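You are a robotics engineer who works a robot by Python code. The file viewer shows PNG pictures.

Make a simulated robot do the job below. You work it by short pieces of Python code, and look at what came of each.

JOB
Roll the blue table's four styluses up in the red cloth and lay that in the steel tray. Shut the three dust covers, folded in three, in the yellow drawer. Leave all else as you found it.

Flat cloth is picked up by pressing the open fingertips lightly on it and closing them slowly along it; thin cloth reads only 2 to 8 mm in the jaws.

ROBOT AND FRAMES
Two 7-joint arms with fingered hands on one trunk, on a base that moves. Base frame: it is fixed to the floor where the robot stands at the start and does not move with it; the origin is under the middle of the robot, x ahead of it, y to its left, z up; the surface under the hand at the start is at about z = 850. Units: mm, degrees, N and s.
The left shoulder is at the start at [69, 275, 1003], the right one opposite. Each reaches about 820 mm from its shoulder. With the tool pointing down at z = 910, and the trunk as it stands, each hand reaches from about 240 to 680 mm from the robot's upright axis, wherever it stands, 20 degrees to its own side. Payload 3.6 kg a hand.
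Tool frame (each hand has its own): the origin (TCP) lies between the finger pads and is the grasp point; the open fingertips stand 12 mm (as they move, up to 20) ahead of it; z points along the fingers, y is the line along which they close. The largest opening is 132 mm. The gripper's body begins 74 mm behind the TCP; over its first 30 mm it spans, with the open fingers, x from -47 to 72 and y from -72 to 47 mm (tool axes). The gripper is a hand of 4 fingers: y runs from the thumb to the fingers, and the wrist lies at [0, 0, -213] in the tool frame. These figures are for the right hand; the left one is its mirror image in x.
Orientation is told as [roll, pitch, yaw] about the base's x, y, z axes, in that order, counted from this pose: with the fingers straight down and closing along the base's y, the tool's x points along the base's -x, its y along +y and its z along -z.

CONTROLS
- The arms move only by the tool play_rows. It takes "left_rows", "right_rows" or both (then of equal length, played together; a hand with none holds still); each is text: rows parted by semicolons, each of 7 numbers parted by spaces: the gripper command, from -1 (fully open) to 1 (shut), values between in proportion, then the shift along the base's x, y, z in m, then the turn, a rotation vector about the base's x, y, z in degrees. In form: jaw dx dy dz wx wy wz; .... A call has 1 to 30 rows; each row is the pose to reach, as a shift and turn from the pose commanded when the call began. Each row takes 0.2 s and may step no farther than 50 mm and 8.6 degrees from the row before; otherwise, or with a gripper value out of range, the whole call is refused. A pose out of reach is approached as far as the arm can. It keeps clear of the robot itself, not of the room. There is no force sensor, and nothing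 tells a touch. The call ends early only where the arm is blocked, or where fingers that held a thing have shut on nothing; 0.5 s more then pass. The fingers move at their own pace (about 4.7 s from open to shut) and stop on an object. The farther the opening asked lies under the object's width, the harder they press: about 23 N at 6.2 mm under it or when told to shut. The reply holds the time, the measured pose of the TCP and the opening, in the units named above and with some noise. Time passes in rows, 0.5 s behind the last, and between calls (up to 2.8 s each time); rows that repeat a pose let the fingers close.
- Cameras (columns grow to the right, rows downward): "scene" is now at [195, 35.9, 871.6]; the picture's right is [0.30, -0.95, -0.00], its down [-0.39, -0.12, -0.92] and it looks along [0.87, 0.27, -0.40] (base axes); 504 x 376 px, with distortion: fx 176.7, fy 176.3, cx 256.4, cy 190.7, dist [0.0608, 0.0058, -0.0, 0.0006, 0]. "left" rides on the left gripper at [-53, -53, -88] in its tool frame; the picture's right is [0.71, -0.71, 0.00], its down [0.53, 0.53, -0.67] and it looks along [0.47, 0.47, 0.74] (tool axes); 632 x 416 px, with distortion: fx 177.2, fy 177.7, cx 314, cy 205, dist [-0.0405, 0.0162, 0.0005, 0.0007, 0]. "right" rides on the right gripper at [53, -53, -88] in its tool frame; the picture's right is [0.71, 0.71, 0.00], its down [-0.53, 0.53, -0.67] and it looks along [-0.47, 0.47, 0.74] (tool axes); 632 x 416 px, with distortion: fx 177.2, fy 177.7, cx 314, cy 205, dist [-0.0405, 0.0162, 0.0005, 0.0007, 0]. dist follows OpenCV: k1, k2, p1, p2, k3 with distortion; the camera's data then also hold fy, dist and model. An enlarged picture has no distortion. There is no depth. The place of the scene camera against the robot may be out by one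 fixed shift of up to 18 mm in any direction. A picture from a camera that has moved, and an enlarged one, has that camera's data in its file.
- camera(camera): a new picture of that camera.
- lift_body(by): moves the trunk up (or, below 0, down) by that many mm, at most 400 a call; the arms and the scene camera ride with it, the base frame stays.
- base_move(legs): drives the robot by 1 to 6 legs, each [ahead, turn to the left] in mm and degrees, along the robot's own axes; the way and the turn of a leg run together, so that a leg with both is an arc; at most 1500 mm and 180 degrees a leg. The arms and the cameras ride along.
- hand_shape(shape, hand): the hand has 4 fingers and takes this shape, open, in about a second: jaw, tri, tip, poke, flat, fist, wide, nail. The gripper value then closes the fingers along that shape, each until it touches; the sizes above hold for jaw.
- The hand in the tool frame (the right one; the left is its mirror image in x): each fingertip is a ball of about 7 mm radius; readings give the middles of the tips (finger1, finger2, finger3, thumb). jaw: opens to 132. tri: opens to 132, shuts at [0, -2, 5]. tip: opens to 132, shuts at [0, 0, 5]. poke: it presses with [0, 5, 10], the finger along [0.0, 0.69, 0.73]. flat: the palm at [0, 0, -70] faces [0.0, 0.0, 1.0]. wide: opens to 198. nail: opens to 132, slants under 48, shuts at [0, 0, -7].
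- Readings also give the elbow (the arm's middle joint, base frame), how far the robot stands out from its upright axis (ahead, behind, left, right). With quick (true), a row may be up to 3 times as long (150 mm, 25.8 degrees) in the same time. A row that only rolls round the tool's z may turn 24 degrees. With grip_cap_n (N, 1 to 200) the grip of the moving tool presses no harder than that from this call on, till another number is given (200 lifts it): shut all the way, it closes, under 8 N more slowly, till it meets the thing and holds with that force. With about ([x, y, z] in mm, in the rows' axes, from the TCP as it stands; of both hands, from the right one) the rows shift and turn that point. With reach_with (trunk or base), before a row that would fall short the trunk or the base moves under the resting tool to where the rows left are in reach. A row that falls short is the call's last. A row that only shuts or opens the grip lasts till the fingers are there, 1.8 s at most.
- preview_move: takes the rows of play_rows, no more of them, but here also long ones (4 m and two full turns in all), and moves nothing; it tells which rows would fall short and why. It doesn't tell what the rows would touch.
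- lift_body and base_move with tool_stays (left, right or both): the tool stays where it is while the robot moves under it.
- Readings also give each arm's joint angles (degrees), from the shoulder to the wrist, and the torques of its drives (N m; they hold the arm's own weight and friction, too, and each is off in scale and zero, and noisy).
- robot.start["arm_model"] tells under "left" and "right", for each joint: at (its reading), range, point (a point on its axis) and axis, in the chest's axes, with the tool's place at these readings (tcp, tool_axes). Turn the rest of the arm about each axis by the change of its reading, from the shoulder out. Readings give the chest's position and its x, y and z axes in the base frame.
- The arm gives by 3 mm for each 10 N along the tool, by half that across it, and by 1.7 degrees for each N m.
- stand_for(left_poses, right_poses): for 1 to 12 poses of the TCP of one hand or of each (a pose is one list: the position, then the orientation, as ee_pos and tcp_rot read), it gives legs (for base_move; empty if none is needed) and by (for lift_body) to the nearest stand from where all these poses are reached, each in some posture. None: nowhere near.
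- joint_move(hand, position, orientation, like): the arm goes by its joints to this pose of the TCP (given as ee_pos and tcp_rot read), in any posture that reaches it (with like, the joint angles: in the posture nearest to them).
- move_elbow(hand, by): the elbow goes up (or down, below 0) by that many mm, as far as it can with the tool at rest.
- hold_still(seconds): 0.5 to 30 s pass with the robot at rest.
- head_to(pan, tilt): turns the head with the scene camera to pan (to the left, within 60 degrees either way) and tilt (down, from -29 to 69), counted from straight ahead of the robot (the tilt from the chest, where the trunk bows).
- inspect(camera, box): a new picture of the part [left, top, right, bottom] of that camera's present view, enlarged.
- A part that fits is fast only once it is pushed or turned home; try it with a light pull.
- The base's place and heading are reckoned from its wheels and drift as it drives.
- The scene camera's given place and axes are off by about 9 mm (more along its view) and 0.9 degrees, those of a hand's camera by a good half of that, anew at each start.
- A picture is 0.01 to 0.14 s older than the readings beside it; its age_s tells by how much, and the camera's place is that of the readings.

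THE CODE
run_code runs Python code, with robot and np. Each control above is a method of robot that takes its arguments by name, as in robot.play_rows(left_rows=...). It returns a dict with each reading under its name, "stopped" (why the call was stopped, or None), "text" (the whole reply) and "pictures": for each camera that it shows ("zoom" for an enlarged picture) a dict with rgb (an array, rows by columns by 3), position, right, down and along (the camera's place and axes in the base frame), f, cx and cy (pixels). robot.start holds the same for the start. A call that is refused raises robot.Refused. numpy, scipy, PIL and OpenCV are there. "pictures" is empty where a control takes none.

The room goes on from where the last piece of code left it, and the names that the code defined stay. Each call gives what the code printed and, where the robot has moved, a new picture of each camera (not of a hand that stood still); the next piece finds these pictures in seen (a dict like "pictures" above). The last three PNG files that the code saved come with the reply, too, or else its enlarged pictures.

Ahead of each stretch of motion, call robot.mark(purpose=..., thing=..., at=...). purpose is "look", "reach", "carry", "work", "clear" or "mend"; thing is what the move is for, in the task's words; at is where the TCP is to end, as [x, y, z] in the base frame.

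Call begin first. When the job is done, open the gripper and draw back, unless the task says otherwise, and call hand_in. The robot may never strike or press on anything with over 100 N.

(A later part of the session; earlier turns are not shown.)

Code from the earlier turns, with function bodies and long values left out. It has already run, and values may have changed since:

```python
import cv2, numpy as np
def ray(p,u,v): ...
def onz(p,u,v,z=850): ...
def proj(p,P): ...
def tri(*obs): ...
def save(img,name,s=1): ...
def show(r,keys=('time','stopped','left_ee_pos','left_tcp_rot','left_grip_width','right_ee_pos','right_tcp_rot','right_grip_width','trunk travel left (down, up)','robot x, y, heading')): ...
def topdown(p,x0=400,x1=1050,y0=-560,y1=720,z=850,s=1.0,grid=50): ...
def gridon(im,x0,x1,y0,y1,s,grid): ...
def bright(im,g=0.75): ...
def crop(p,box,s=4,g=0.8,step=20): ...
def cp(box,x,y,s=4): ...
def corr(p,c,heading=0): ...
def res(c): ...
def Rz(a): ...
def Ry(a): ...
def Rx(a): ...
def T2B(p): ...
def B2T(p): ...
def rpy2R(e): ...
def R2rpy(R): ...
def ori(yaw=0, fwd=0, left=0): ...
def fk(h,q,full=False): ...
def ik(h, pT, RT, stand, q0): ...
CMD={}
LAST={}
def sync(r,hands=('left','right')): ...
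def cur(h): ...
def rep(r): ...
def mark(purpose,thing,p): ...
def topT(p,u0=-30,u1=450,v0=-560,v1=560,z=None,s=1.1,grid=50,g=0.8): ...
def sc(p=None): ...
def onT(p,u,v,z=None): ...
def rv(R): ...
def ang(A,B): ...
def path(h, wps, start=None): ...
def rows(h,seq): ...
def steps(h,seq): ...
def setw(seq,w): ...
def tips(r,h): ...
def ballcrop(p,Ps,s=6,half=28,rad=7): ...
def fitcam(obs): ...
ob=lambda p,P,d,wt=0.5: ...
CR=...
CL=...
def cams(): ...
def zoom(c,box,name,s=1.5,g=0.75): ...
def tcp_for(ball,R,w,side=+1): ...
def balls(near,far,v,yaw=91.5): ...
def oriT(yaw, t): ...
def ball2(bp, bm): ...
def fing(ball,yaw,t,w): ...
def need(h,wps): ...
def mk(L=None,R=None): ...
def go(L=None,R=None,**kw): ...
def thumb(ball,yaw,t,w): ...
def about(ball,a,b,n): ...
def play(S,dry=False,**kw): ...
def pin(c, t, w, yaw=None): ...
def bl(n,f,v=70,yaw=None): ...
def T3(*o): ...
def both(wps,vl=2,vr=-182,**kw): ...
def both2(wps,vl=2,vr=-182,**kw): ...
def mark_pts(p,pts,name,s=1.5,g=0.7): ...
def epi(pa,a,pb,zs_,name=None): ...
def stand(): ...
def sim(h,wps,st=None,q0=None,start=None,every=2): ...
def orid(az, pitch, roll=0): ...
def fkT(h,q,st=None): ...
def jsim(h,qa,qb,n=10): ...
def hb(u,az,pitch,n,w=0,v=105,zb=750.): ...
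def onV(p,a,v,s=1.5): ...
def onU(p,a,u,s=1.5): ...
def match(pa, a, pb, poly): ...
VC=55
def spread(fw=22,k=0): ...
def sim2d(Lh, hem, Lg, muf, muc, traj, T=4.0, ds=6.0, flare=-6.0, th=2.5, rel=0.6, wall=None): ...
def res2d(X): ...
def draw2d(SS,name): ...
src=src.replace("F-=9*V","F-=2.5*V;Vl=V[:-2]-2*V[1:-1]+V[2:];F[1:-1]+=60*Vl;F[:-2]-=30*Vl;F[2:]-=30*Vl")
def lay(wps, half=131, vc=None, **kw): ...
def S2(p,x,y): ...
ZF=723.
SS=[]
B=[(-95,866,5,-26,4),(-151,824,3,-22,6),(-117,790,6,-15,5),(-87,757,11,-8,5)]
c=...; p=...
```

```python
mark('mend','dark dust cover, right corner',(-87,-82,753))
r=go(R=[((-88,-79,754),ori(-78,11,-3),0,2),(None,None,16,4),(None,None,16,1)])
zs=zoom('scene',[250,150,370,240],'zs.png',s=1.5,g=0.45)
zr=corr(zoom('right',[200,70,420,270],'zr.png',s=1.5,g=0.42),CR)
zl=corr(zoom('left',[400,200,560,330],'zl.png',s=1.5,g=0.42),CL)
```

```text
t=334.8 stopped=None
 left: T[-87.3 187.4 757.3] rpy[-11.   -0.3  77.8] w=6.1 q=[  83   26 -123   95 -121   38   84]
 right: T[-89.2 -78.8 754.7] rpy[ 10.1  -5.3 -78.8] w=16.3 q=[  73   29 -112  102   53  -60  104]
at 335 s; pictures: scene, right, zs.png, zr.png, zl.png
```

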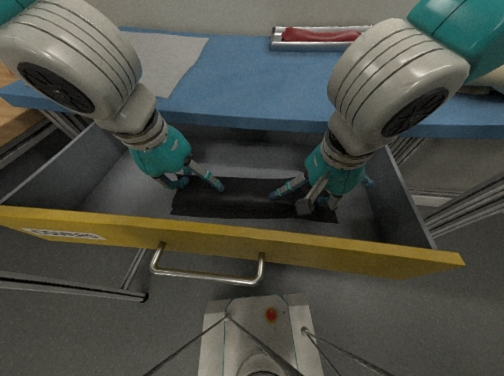

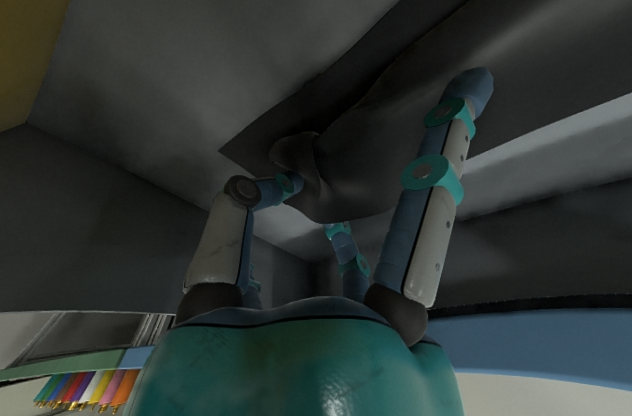

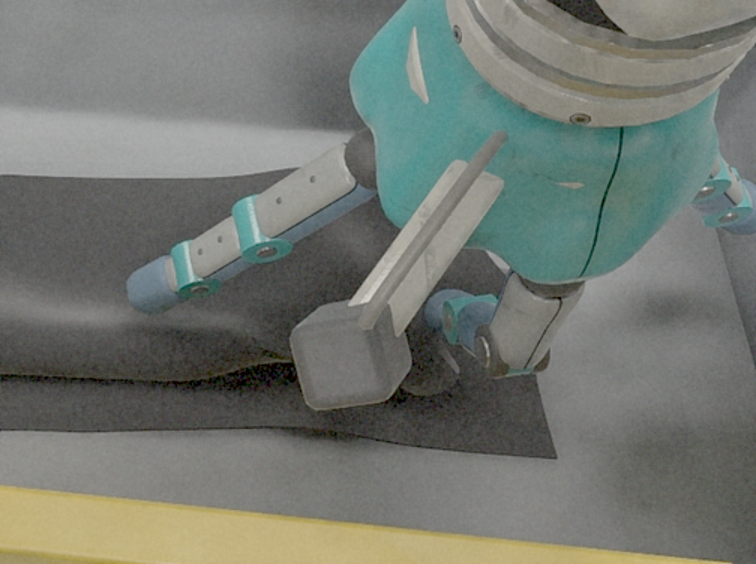

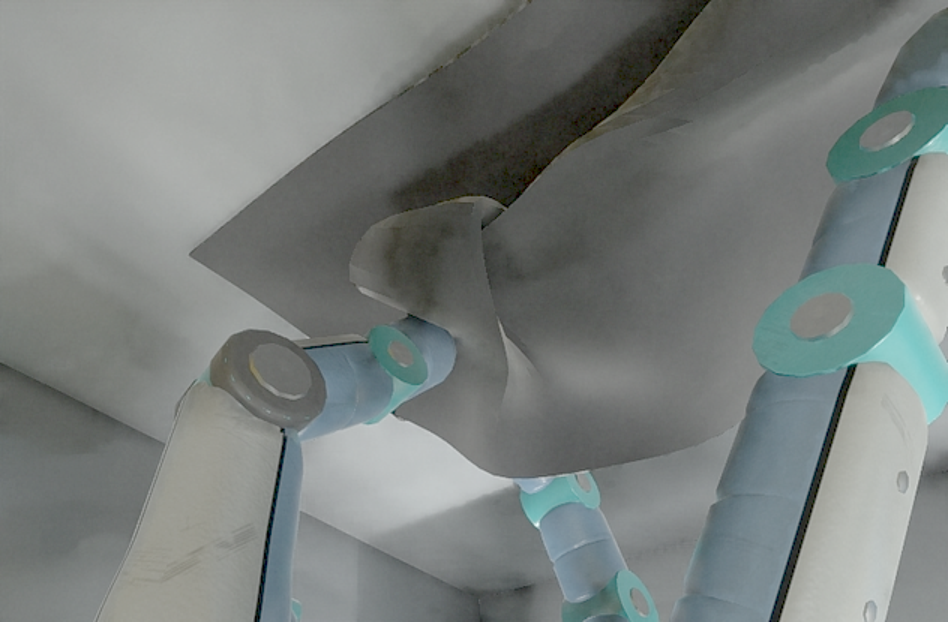

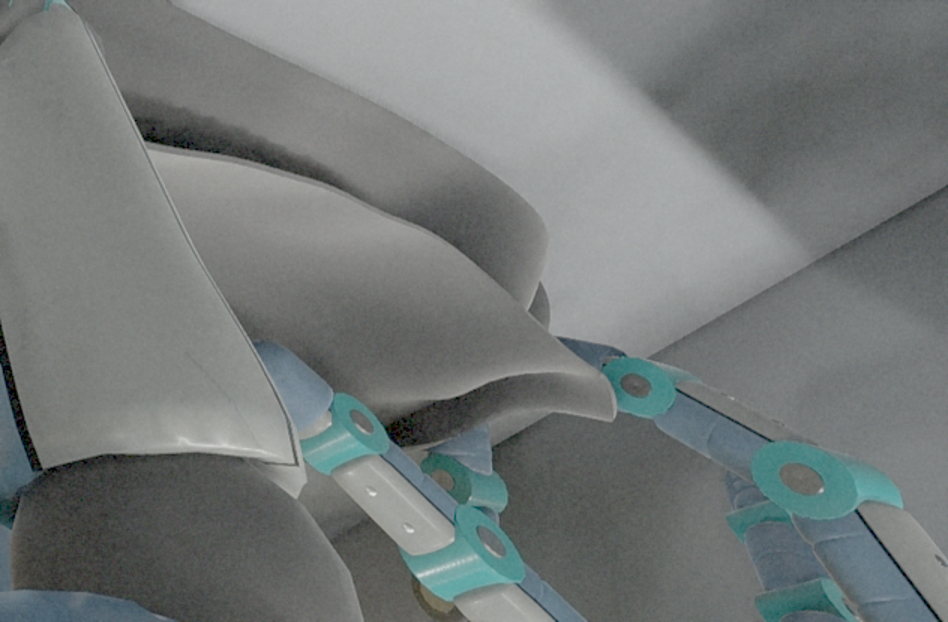

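```python
print([B2T(x) for x in tips(r,'right')],B2T(zr['position']))
for a in[(397,413),(440,440),(495,474),(600,466),(735,430),(410,312),(352,270),(505,400),(485,230)]:
    print(a,[np.round(onT(zr,a[0]/1.5,a[1]/1.5,zz)[:2]).tolist() for zz in(730,740,750,760)])
top=[(150,148),(250,160),(330,188),(430,230),(520,305),(570,350),(605,378),(613,420)]
for a in[(735,430),(660,452),(600,466),(540,477),(495,474),(465,458)]: print(a,match(zr,a,zl,top))
zr2=corr(zoom('right',[265,150,365,240],'zr.png',s=1.5,g=0.42),CR)
zs2=zoom('scene',[295,180,345,220],'zs.png',s=1.5,g=0.42)
```

```text
[array([-108.2,   12.2,  751.7]), array([-75. , -76. , 752.9]), array([ -72.3, -167.8,  768.4]), array([-102.5,  -83.1,  745.9])] [-168.5  -29.3  828.2]
(397, 413) [[-78.0, -113.0], [-87.0, -104.0], [-96.0, -96.0], [-105.0, -87.0]]
(440, 440) [[-59.0, -111.0], [-71.0, -103.0], [-82.0, -94.0], [-93.0, -86.0]]
(495, 474) [[-32.0, -108.0], [-46.0, -100.0], [-60.0, -92.0], [-74.0, -84.0]]
(600, 466) [[-14.0, -77.0], [-29.0, -72.0], [-45.0, -67.0], [-61.0, -63.0]]
(735, 430) [[-6.0, -34.0], [-22.0, -33.0], [-39.0, -33.0], [-55.0, -32.0]]
(410, 312) [[-105.0, -86.0], [-111.0, -80.0], [-118.0, -74.0], [-124.0, -68.0]]
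(352, 270) [[-121.0, -88.0], [-126.0, -82.0], [-131.0, -76.0], [-135.0, -70.0]]
(505, 400) [[-64.0, -85.0], [-74.0, -79.0], [-85.0, -73.0], [-96.0, -68.0]]
(485, 230) [[-112.0, -59.0], [-118.0, -56.0], [-124.0, -53.0], [-129.0, -50.0]]
(735, 430) (array([-67.3, -32. , 767.2]), 0.0)
(660, 452) (array([-68.6, -46.9, 766.8]), 0.0)
(600, 466) (array([-69.7, -59.8, 765.6]), 0.0)
(540, 477) (array([-73.1, -72.9, 765. ]), 0.0)
(495, 474) (array([-72.4, -84.8, 759.1]), 0.0)
(465, 458) (array([-73. , -92.9, 751.4]), 0.0)
at 335 s; pictures: zr.png, zs.png
```

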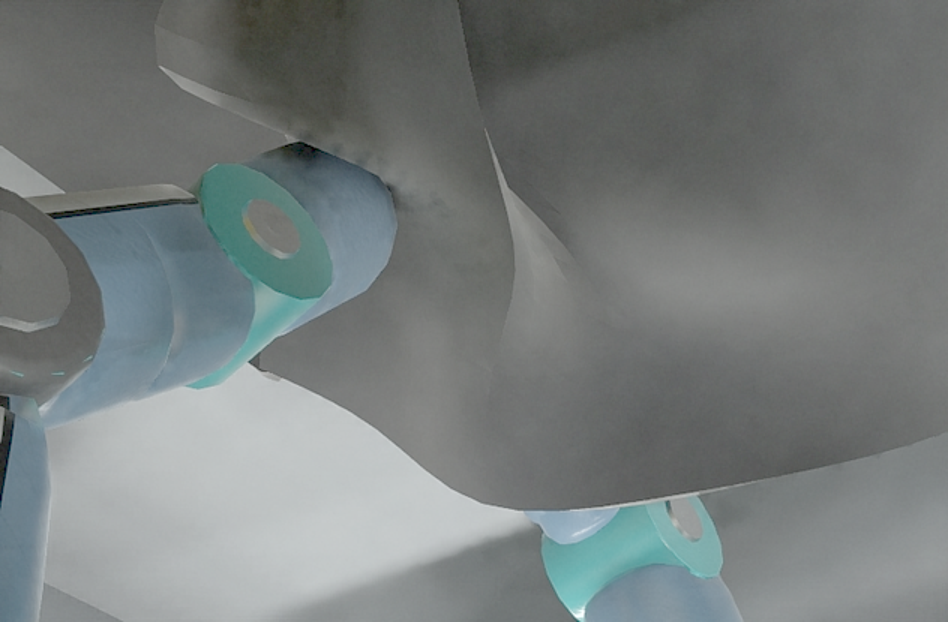

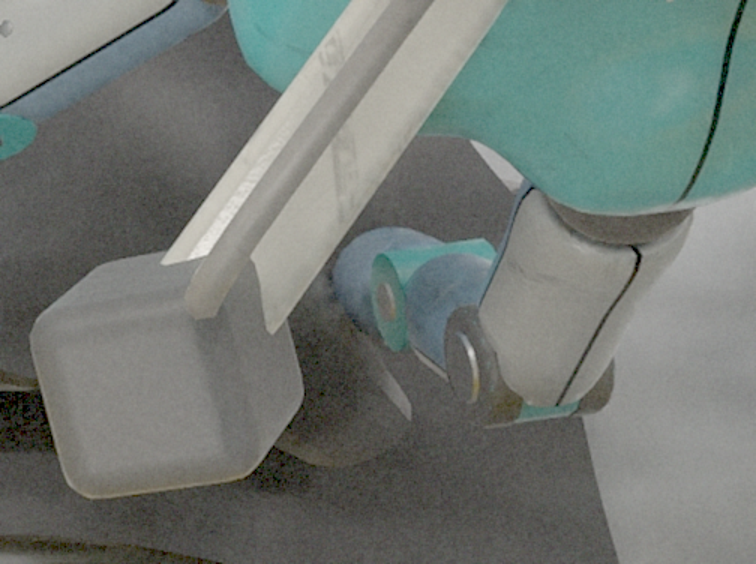

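```python
r=go(R=[((-86,-87,753),ori(-68,11,6),16,3),(None,None,0,5),(None,None,0,1)])
zr2=corr(zoom('right',[240,130,400,260],'zr.png',s=1.5,g=0.42),CR)
```

```text
t=337.6 stopped=None
 left: T[-87.4 187.4 757.3] rpy[-11.   -0.3  77.8] w=6.1 q=[  83   26 -123   95 -121   38   84]
 right: T[-88.  -87.1 753.7] rpy[ 12.1   1.4 -67.5] w=10.6 q=[  72   36 -114  106   44  -50   96]
at 338 s; pictures: scene, right, zr.png
```

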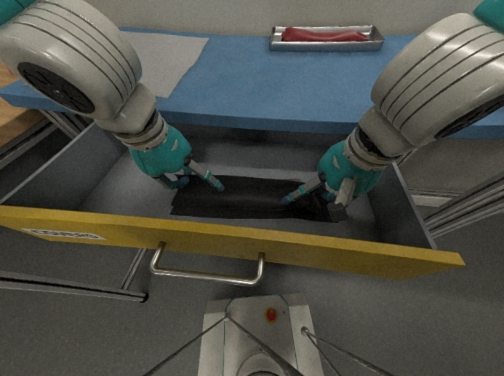

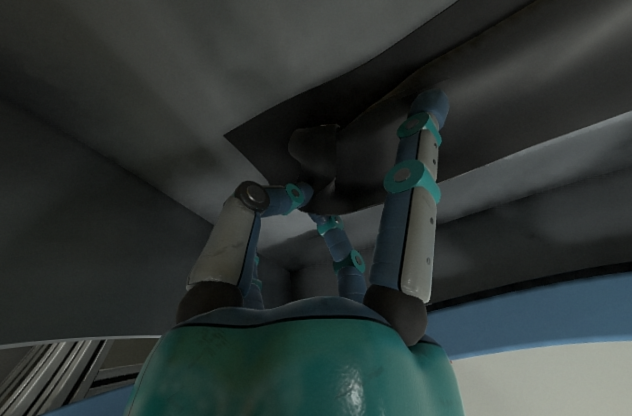

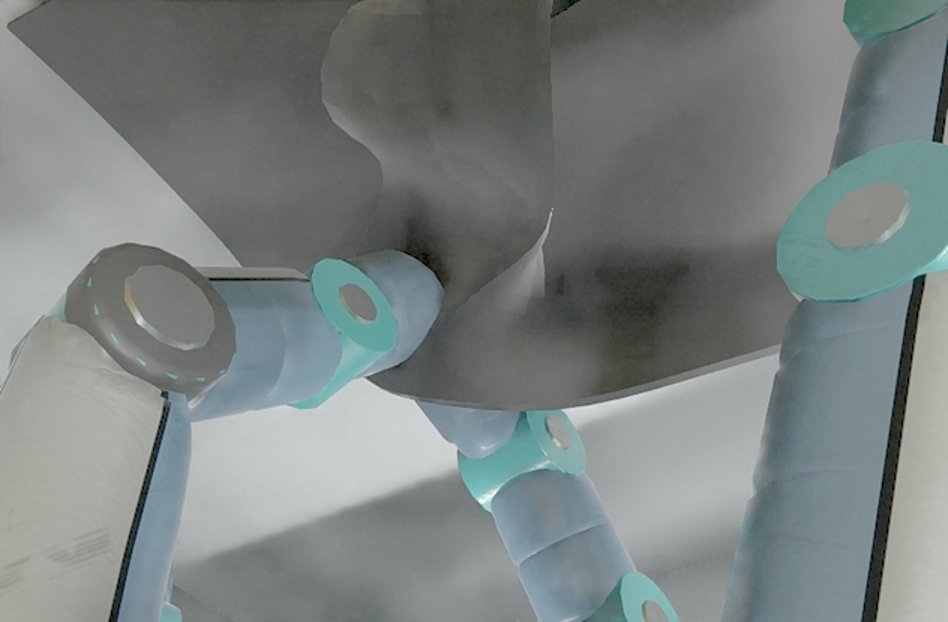

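```python
mark('mend','dark dust cover',(-74,47,915))
VC=47
r=lay([(-112,800,6,-8,4),(-118,850,5,-20,4),(-74,915,6,-26,5)],half=141)
p=sc();save(bright(p['rgb'],0.5),'s.png',2)
c=cams();save(bright(c['left']['rgb'],0.5),'l.png',1.5);save(bright(c['right']['rgb'],0.5),'r.png',1.5)
```

```text
t=341.1 stopped=None
 left: T[-75.3 187.8 915.2] rpy[-6.3  0.7 77.8] w=6.1 q=[ 102   37 -117  107  -91   44   65]
 right: T[-75.8 -93.8 915.4] rpy[  0.3 -26.6 -79.4] w=9.9 q=[  93   28 -106  104   88  -84   92]
at 341 s; pictures: scene, right, left, s.png, l.png, r.png
```

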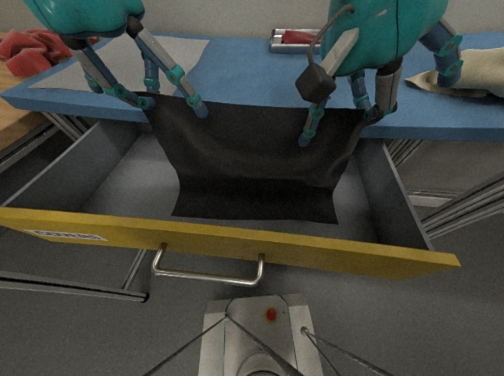

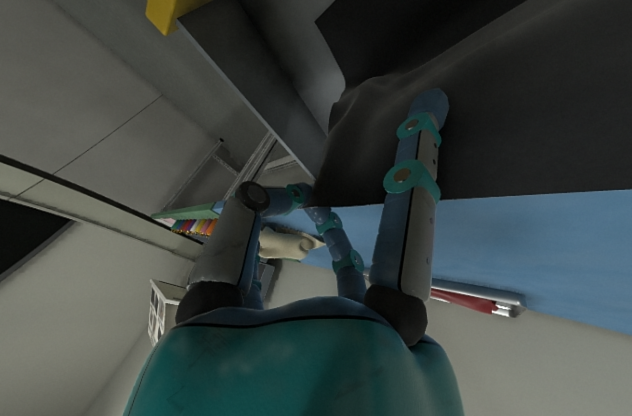

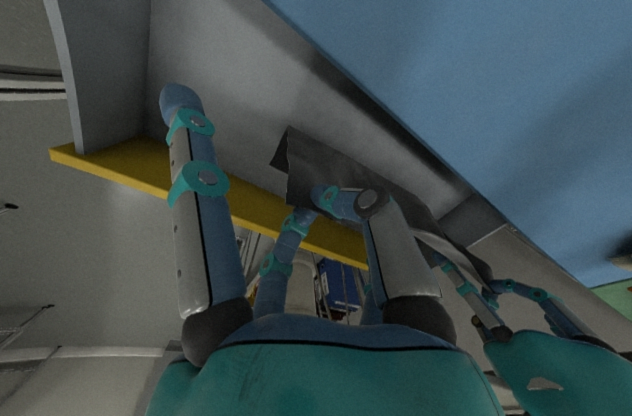

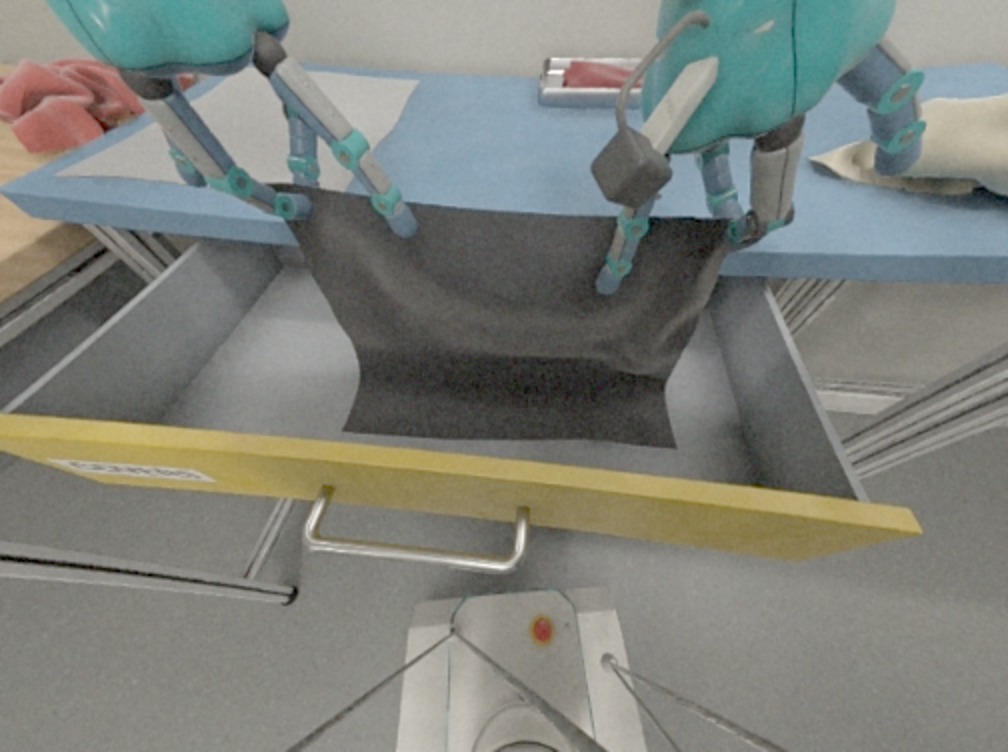

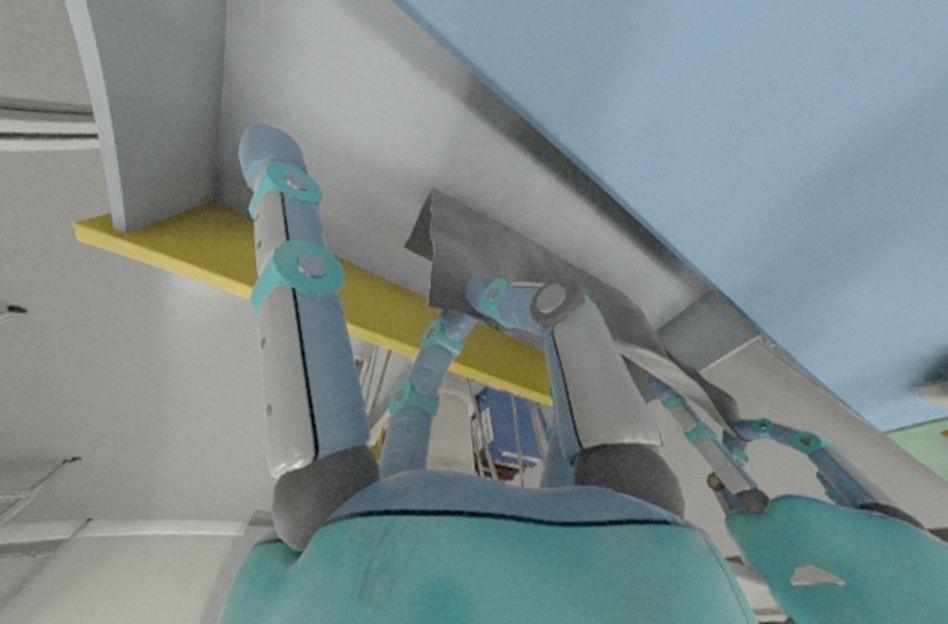

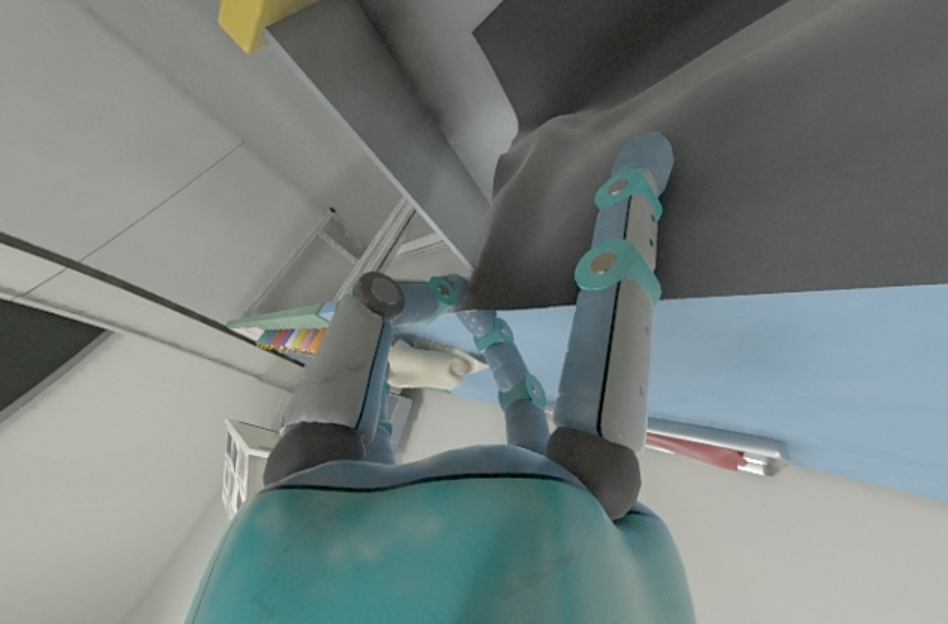

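```python
zs=zoom('scene',[270,95,390,235],'zs.png',s=1.5,g=0.45)
zr=corr(zoom('right',[260,0,460,220],'zr.png',s=1.5,g=0.42),CR)
save(topT(p,-230,60,-220,400,z=724,s=1.6,g=0.55),'t.png',1)
```

```text
at 341 s; pictures: zs.png, zr.png, t.png
```

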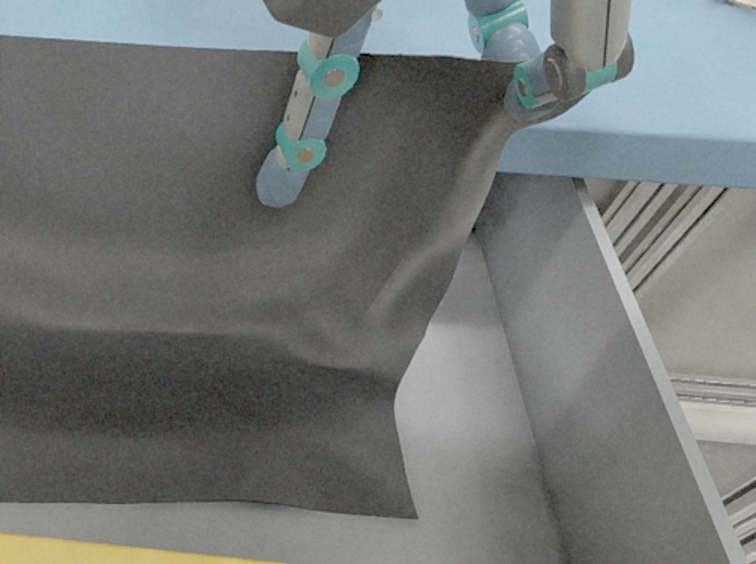

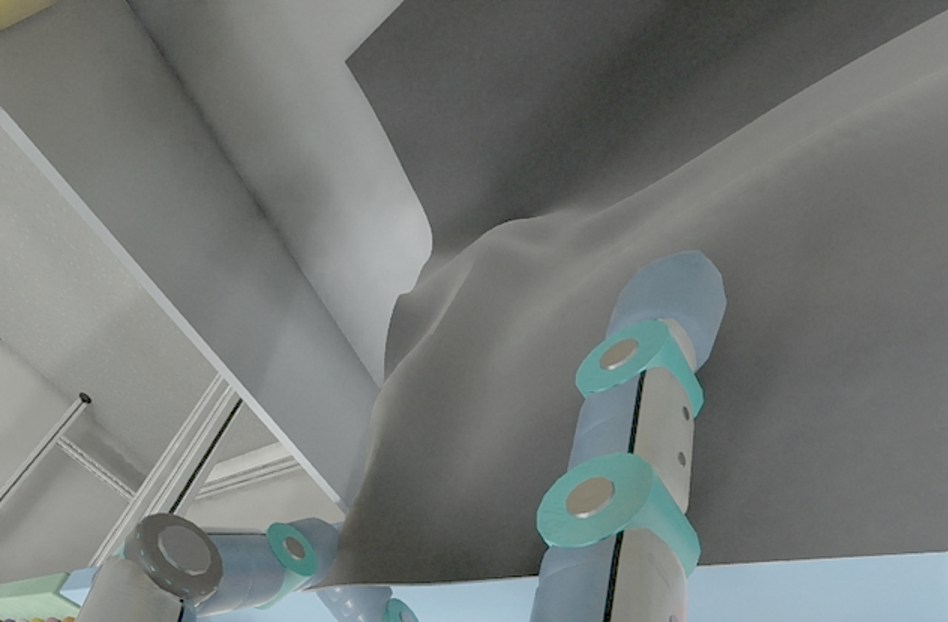

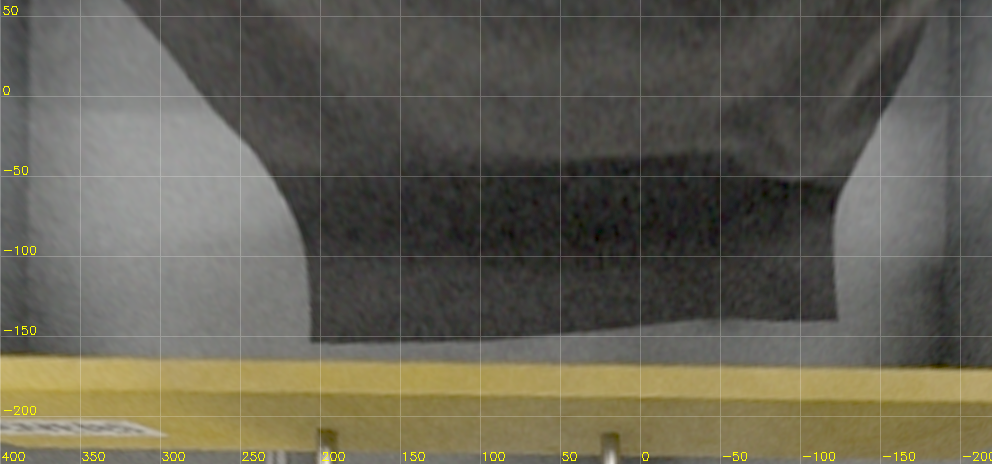

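```python
src2=src.replace("X=np.c_[np.full(n,traj[0,1]),traj[0,2]+(np.arange(n)-k)*ds];X[:8,0]+=flare*(1-np.arange(8)/8)**2",
"sa=(k-np.arange(n))*ds;hh=traj[0,2]-th/2;X=np.c_[traj[0,1]-np.maximum(0,sa-hh),traj[0,2]-np.minimum(sa,hh)]").replace("def sim2d","def sim2l").replace("V=np.zeros_like(X);","V=np.zeros_like(X)\n    for _k in range(3): X[1:k]=0.5*X[1:k]+0.25*(X[:k-1]+X[2:k+1])\n    ")
exec(src2)
def trj(w,u0,n0=3):
    # w: (u, TCP z, lean, rows) -> model path
    t=np.r_[0,n0,n0+np.cumsum([x[3] for x in w[1:]])].astype(float);w=[w[0]]+list(w)
    return [(ti/t[-1],x[0]-u0,x[1]-5-ZF,x[2]) for ti,x in zip(t,w)]
np.set_printoptions(precision=2)
W0=[(-68,904,6,0),(-95,866,5,4),(-151,824,3,6),(-117,790,6,5),(-87,757,11,5)]
SS=[]
for Lh,Lg in((256,9),(256,13),(256,17),(250,13)):
    s=sim2l(Lh,12,Lg,0.7,0.7,trj(W0,-155),T=4.6,ds=5.,rel=0.0001);SS.append(s);print(Lh,Lg,res2d(s[-1]))
draw2d(SS,'sim.png')
```

```text
256 9 (array([ 0., 94., 12., 66., 39.]), array([0.35, 0.69]))
256 13 (array([ 0., 90., 10., 66., 39.]), array([0.35, 0.67]))
256 17 (array([ 0., 89., 11., 66., 39.]), array([0.35, 0.67]))
250 13 (array([ 6., 89., 10., 66., 39.]), array([0.33, 0.67]))
at 341 s; pictures: sim.png
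```

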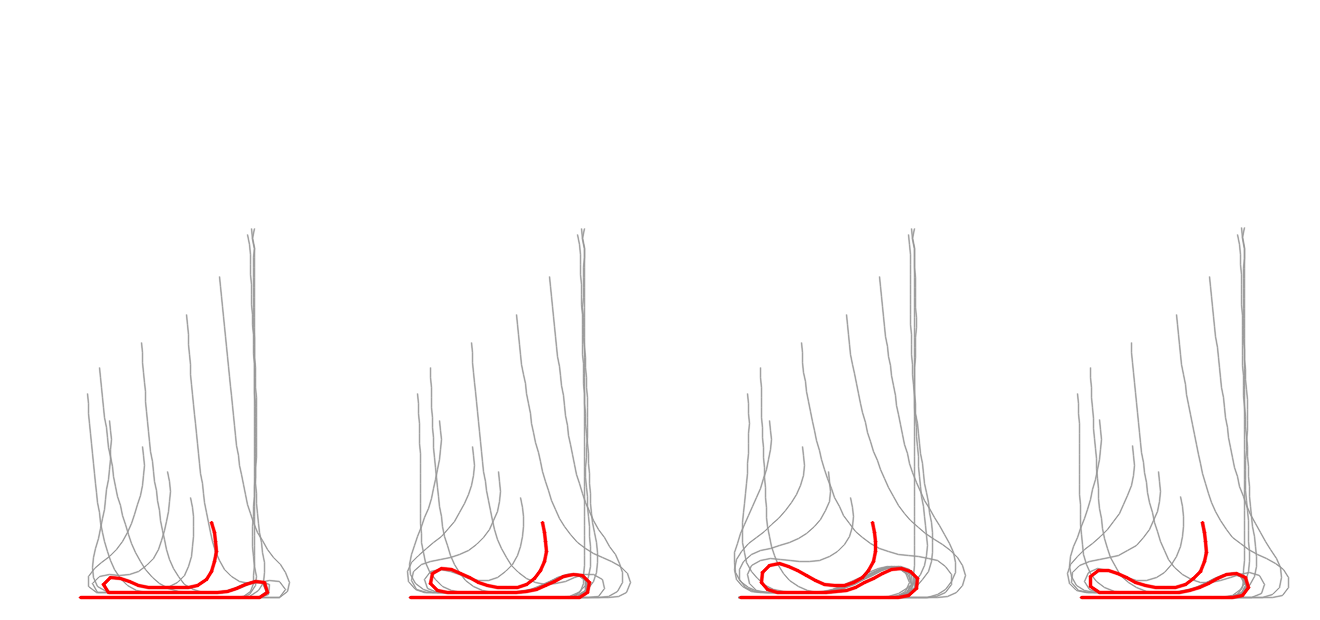

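```python
SS=[]
for W1 in ([(-75,915,6,0),(-108,874,5,4),(-166,826,3,6),(-135,788,5,5),(-99,755,8,5)],[(-75,915,6,0),(-108,870,5,4),(-168,818,3,6),(-136,784,5,5),(-99,755,8,5)]):
  for Lh,Lg in((256,9),(256,14)):
    s=sim2l(Lh,12,Lg,0.7,0.7,trj(W1,-154),T=4.6,ds=5.,rel=0.5);SS.append(s);print(Lh,Lg,res2d(s[-1]))
draw2d(SS,'sim.png')
```

```text
256 9 (array([ 2., 86., -8., 74., 10.]), array([0.31, 0.69]))
256 14 (array([ 3., 81., -9., 73., 16.]), array([0.31, 0.67]))
256 9 (array([ 2., 89., -2., 76., 12.]), array([0.33, 0.69]))
256 14 (array([ 3., 86., -5., 74., 16.]), array([0.31, 0.69]))
at 341 s; pictures: sim.png
```

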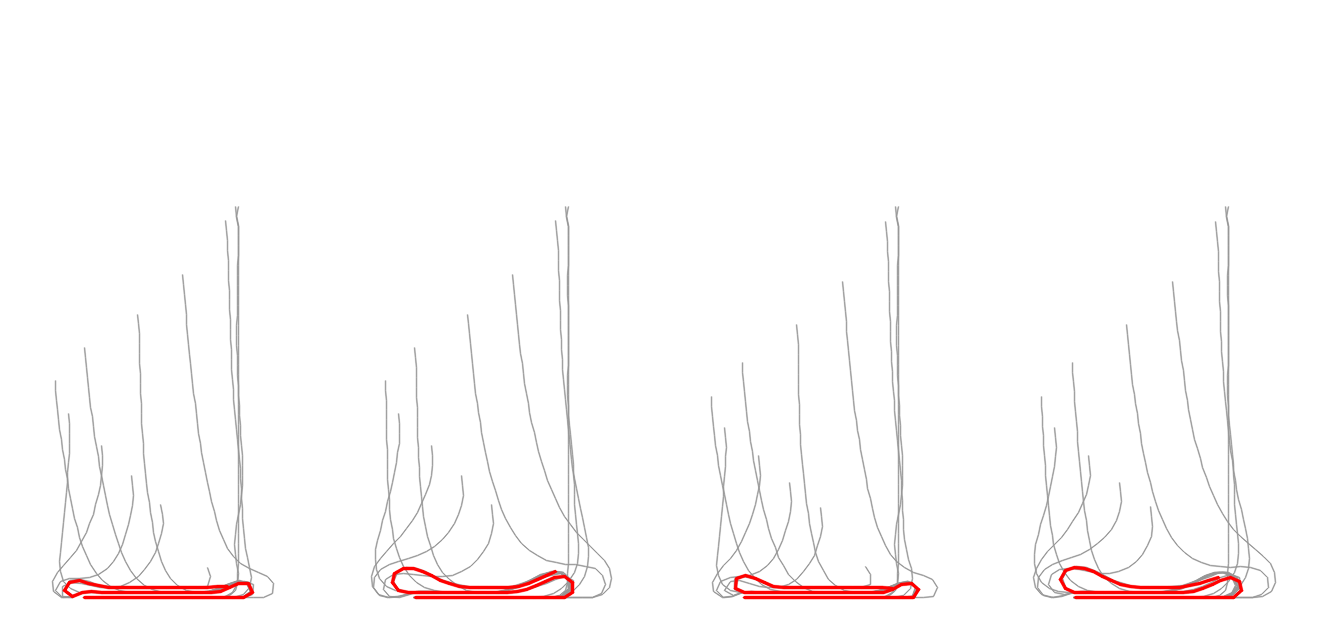

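```python
def lay2(wps,vl,vr,du=0,dz=0,yl=78,yr=-78,sl=-2,**kw):
    L=[((u,vl,z),ori(yl,f,sl),None,n) for u,z,f,s,n in wps]
    R=[((u+du,vr,z+dz),ori(yr,f,s),None,n) for u,z,f,s,n in wps]
    return go(L=L,R=R,**kw)
B=[(-108,874,5,-26,5),(-166,826,3,-24,6),(-135,789,5,-18,5),(-99,756,9,-10,5)]
if lay2(B,187,-95,du=9,dz=3,dry=True):
    mark('work','dark dust cover',(-95,47,757))
    r=lay2(B,187,-95,du=9,dz=3)
    zs=zoom('scene',[160,150,360,240],'zs.png',s=1.5,g=0.45)
    p=sc()
    c=cams();save(bright(c['left']['rgb'],0.5),'l.png',1.5);save(bright(c['right']['rgb'],0.45),'r.png',1.5)
```

```text
preview: every row is in reach
t=345.9 stopped=None
 left: T[-100.04  186.34  756.2 ] rpy[-9.   0.1 77.9] w=6.1 q=[  82   26 -123   95 -119   38   83]
 right: T[-91.95 -95.32 759.8 ] rpy[  6.7 -11.7 -79.6] w=9.9 q=[  76   27 -114  100   61  -63  101]
at 346 s; pictures: scene, right, left, zs.png, l.png, r.png
```

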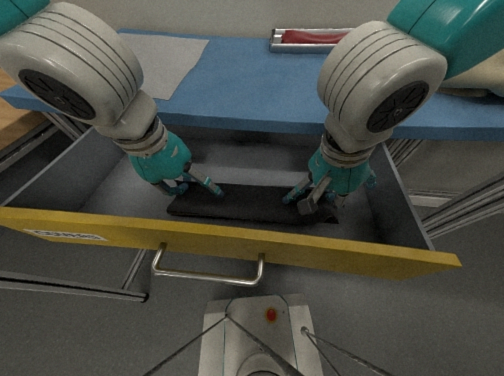

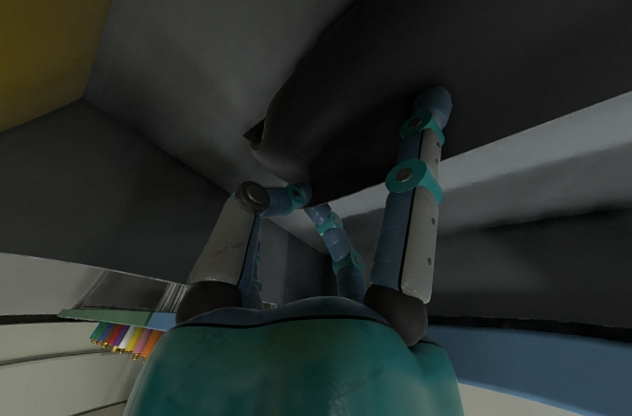

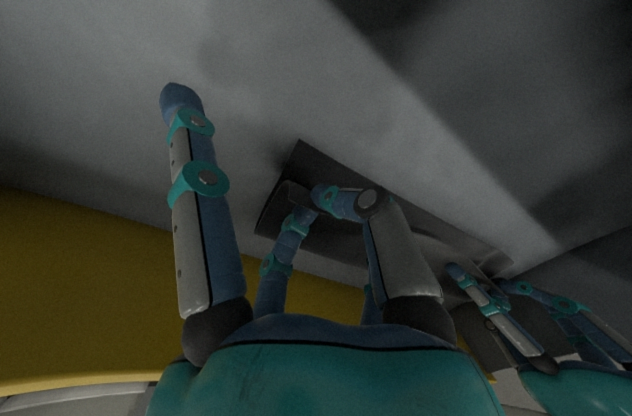

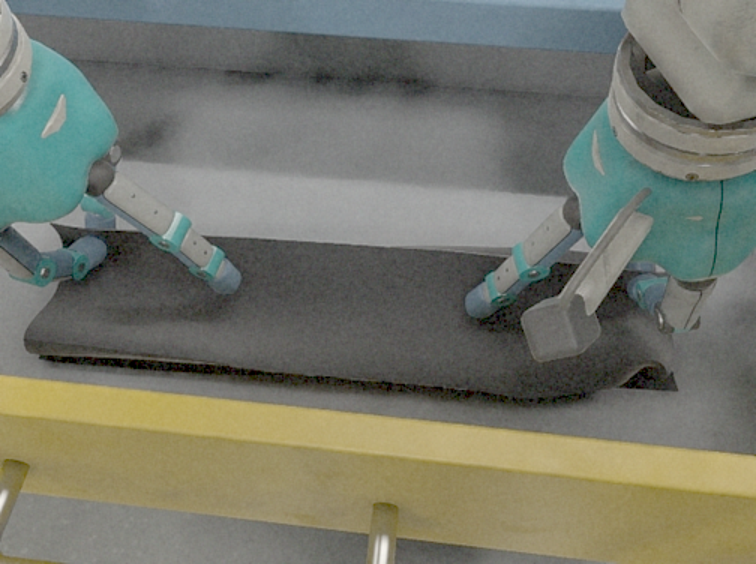

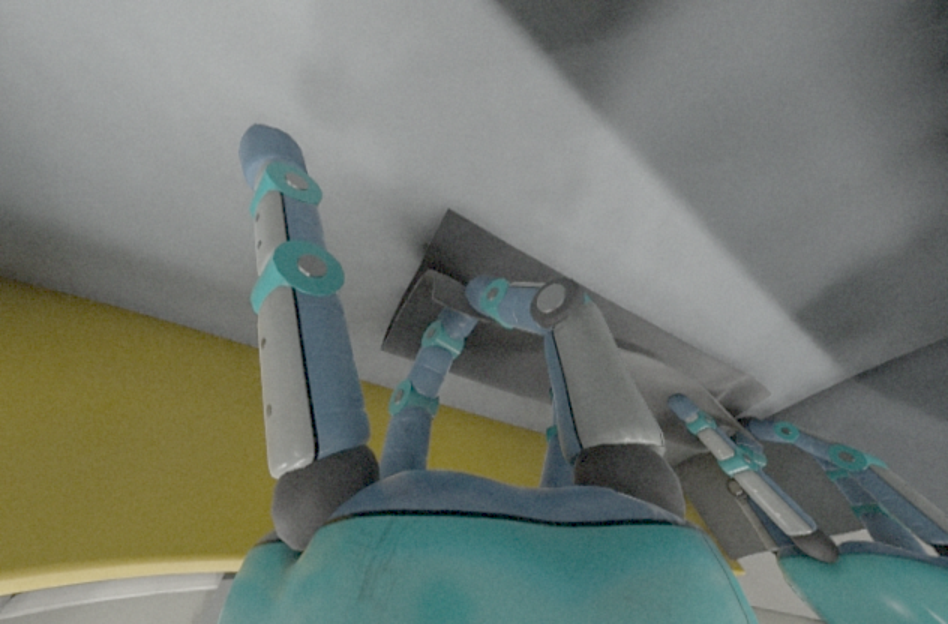

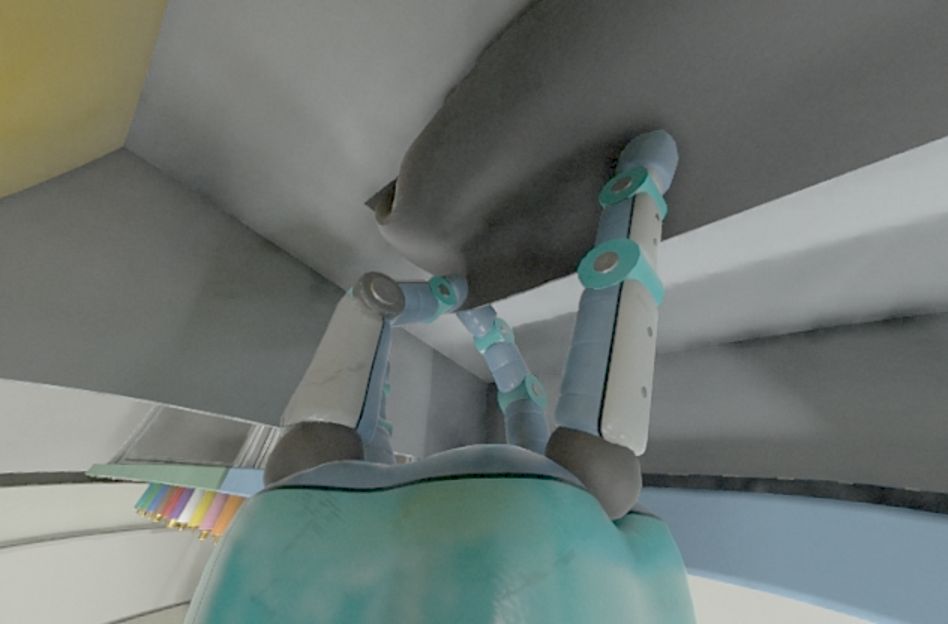

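```python
np.set_printoptions(precision=1)
print('1st crease',[onT(c['left'],x/1.5,y/1.5,728) for x,y in((447,208),(540,262),(640,320),(720,362),(770,395))])
print('2nd crease',[onT(zs,x/1.5,y/1.5,731) for x,y in((25,348),(200,363),(400,385),(530,400),(600,390),(650,365))])
print('free edge',onT(zs,38/1.5,358/1.5,724),onT(zs,680/1.5,390/1.5,724))
zr=corr(zoom('right',[220,90,380,230],'zr.png',s=1.5,g=0.42),CR)
zl=corr(zoom('left',[400,200,560,330],'zl.png',s=1.5,g=0.42),CL)
```

```text
1st crease [array([-76.6, 210.8, 728. ]), array([-75.5, 154.9, 728. ]), array([-73.2,  66.6, 728. ]), array([-67.3, -38. , 728. ]), array([ -67.6, -142.7,  728. ])]
2nd crease [array([-152.2,  211. ,  731. ]), array([-151.7,  118.4,  731. ]), array([-153.8,   15.9,  731. ]), array([-155.5,  -48.4,  731. ]), array([-146.7,  -83.1,  731. ]), array([-130.2, -109.7,  731. ])]
free edge [-153.9  206.3  724. ] [-139.1 -125.7  724. ]
at 346 s; pictures: zr.png, zl.png
```

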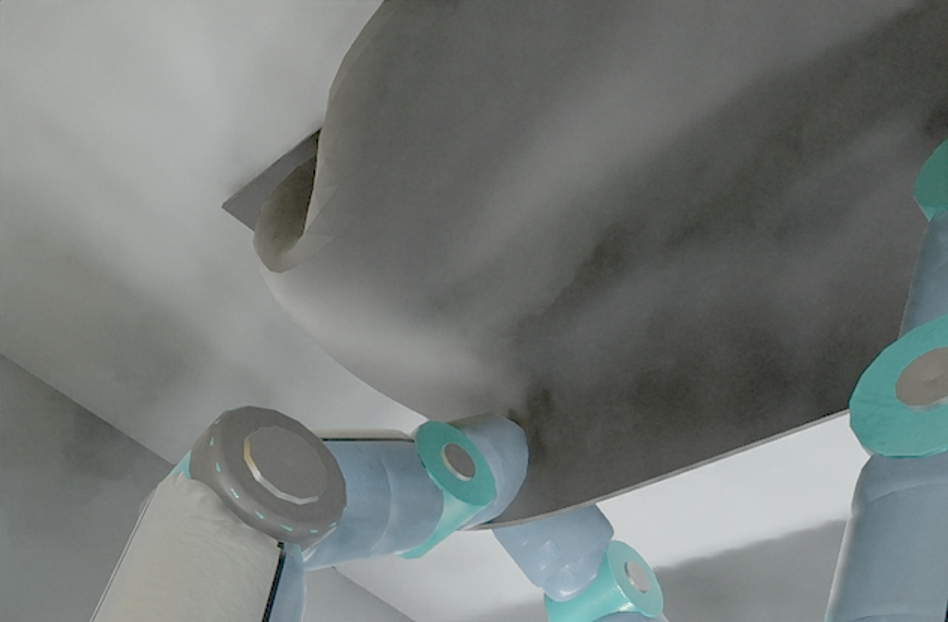

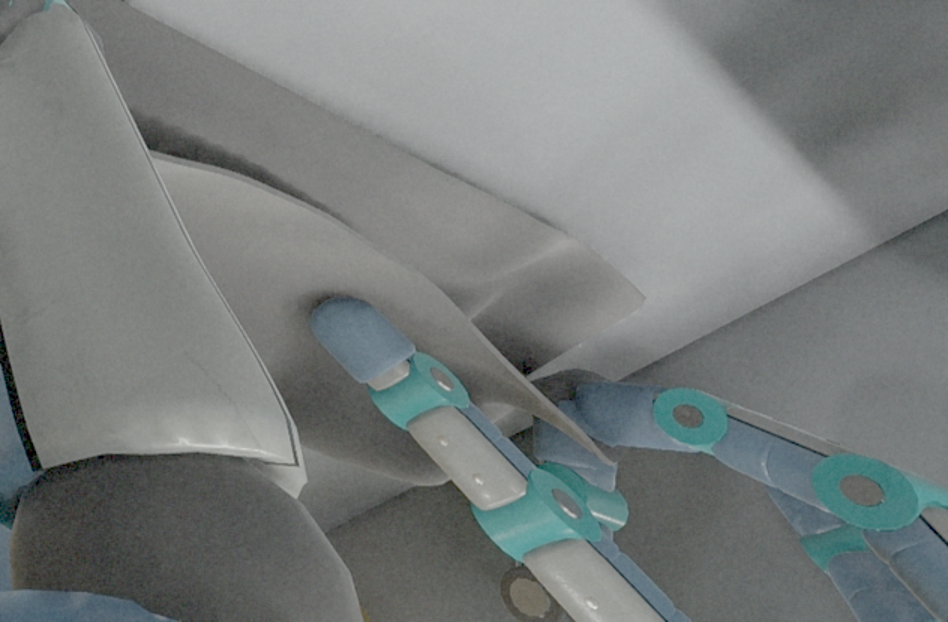

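```python
mark('clear','dark dust cover',(-85,47,890))
L=[((-96,186,753),ori(78,9,-2),0,2),((-94,186,753),None,22,4),((-84,186,762),ori(78,12,-2),26,3),((-88,186,820),None,30,3),((-85,190,895),ori(80,14,0),34,4)]
R=[((-85,-94,756),ori(-72,9,-9),0,2),((-83,-92,756),ori(-68,9,-9),22,4),((-73,-92,765),ori(-68,12,-9),26,3),((-76,-92,822),None,30,3),((-66,-105,897),ori(-72,14,-4),34,4)]
r=go(L=L,R=R)
zs=zoom('scene',[150,150,360,240],'zs.png',s=1.5,g=0.45)
save(topT(zs,-200,0,-200,260,z=730,s=2.2,g=0.45),'t.png',1)
c=cams();save(bright(c['right']['rgb'],0.5),'r.png',1.5)
```

```text
t=350.0 stopped=None
 left: T[-85.6 189.9 895.3] rpy[-13.9  -2.   80.2] w=33.6 q=[ 100   36 -120  114 -113   45   88]
 right: T[ -67.9 -104.6  898.1] rpy[ 12.2  -7.7 -73.5] w=32.3 q=[  91   43 -110  121   64  -64   98]
at 350 s; pictures: scene, right, left, zs.png, t.png, r.png
```

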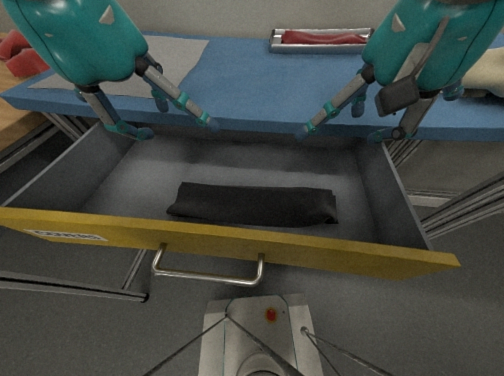

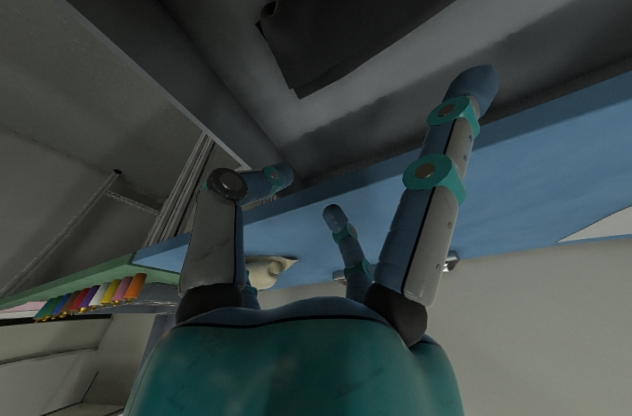

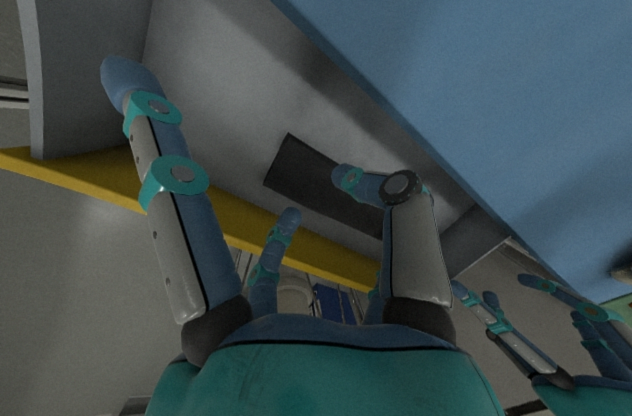

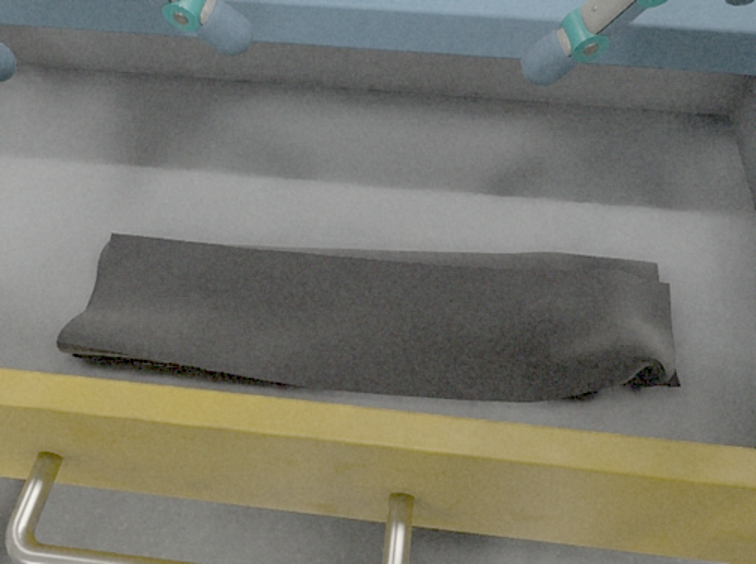

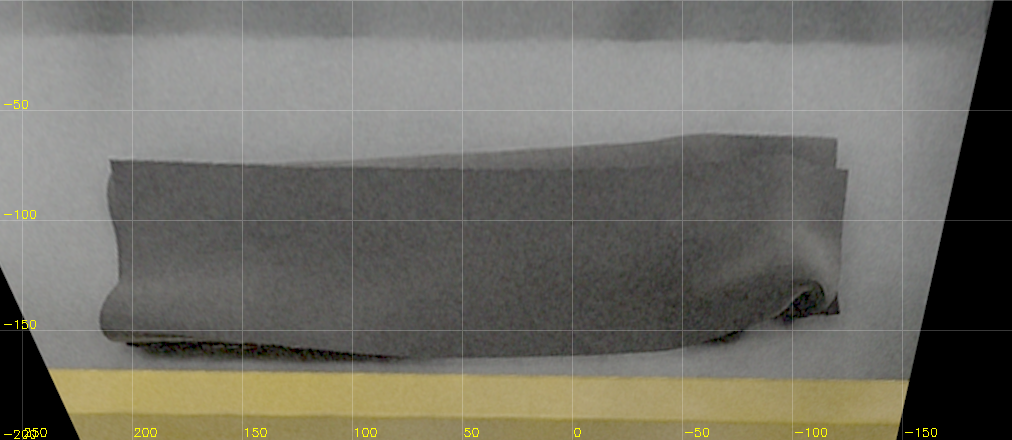

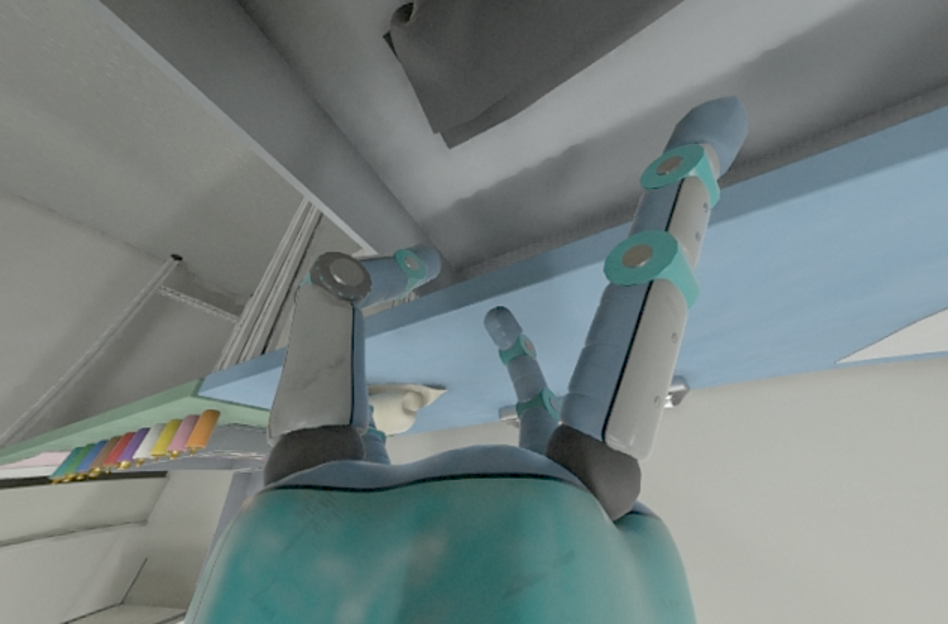

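```python
robot.mark(purpose='look',thing='beige dust cover',at=[round(float(x),1) for x in CMD['right'][0]])
r=robot.head_to(pan=-35,tilt=15);LAST.update(r)
p=sc();save(bright(p['rgb'],0.7),'s.png',2)
zs=zoom('scene',[255,195,350,265],'zs.png',s=1.5,g=0.8)
zr=corr(zoom('right',[235,240,315,300],'zr.png',s=1.5,g=0.6),CR)
```

```text
at 351 s; pictures: scene, s.png, zs.png, zr.png
```

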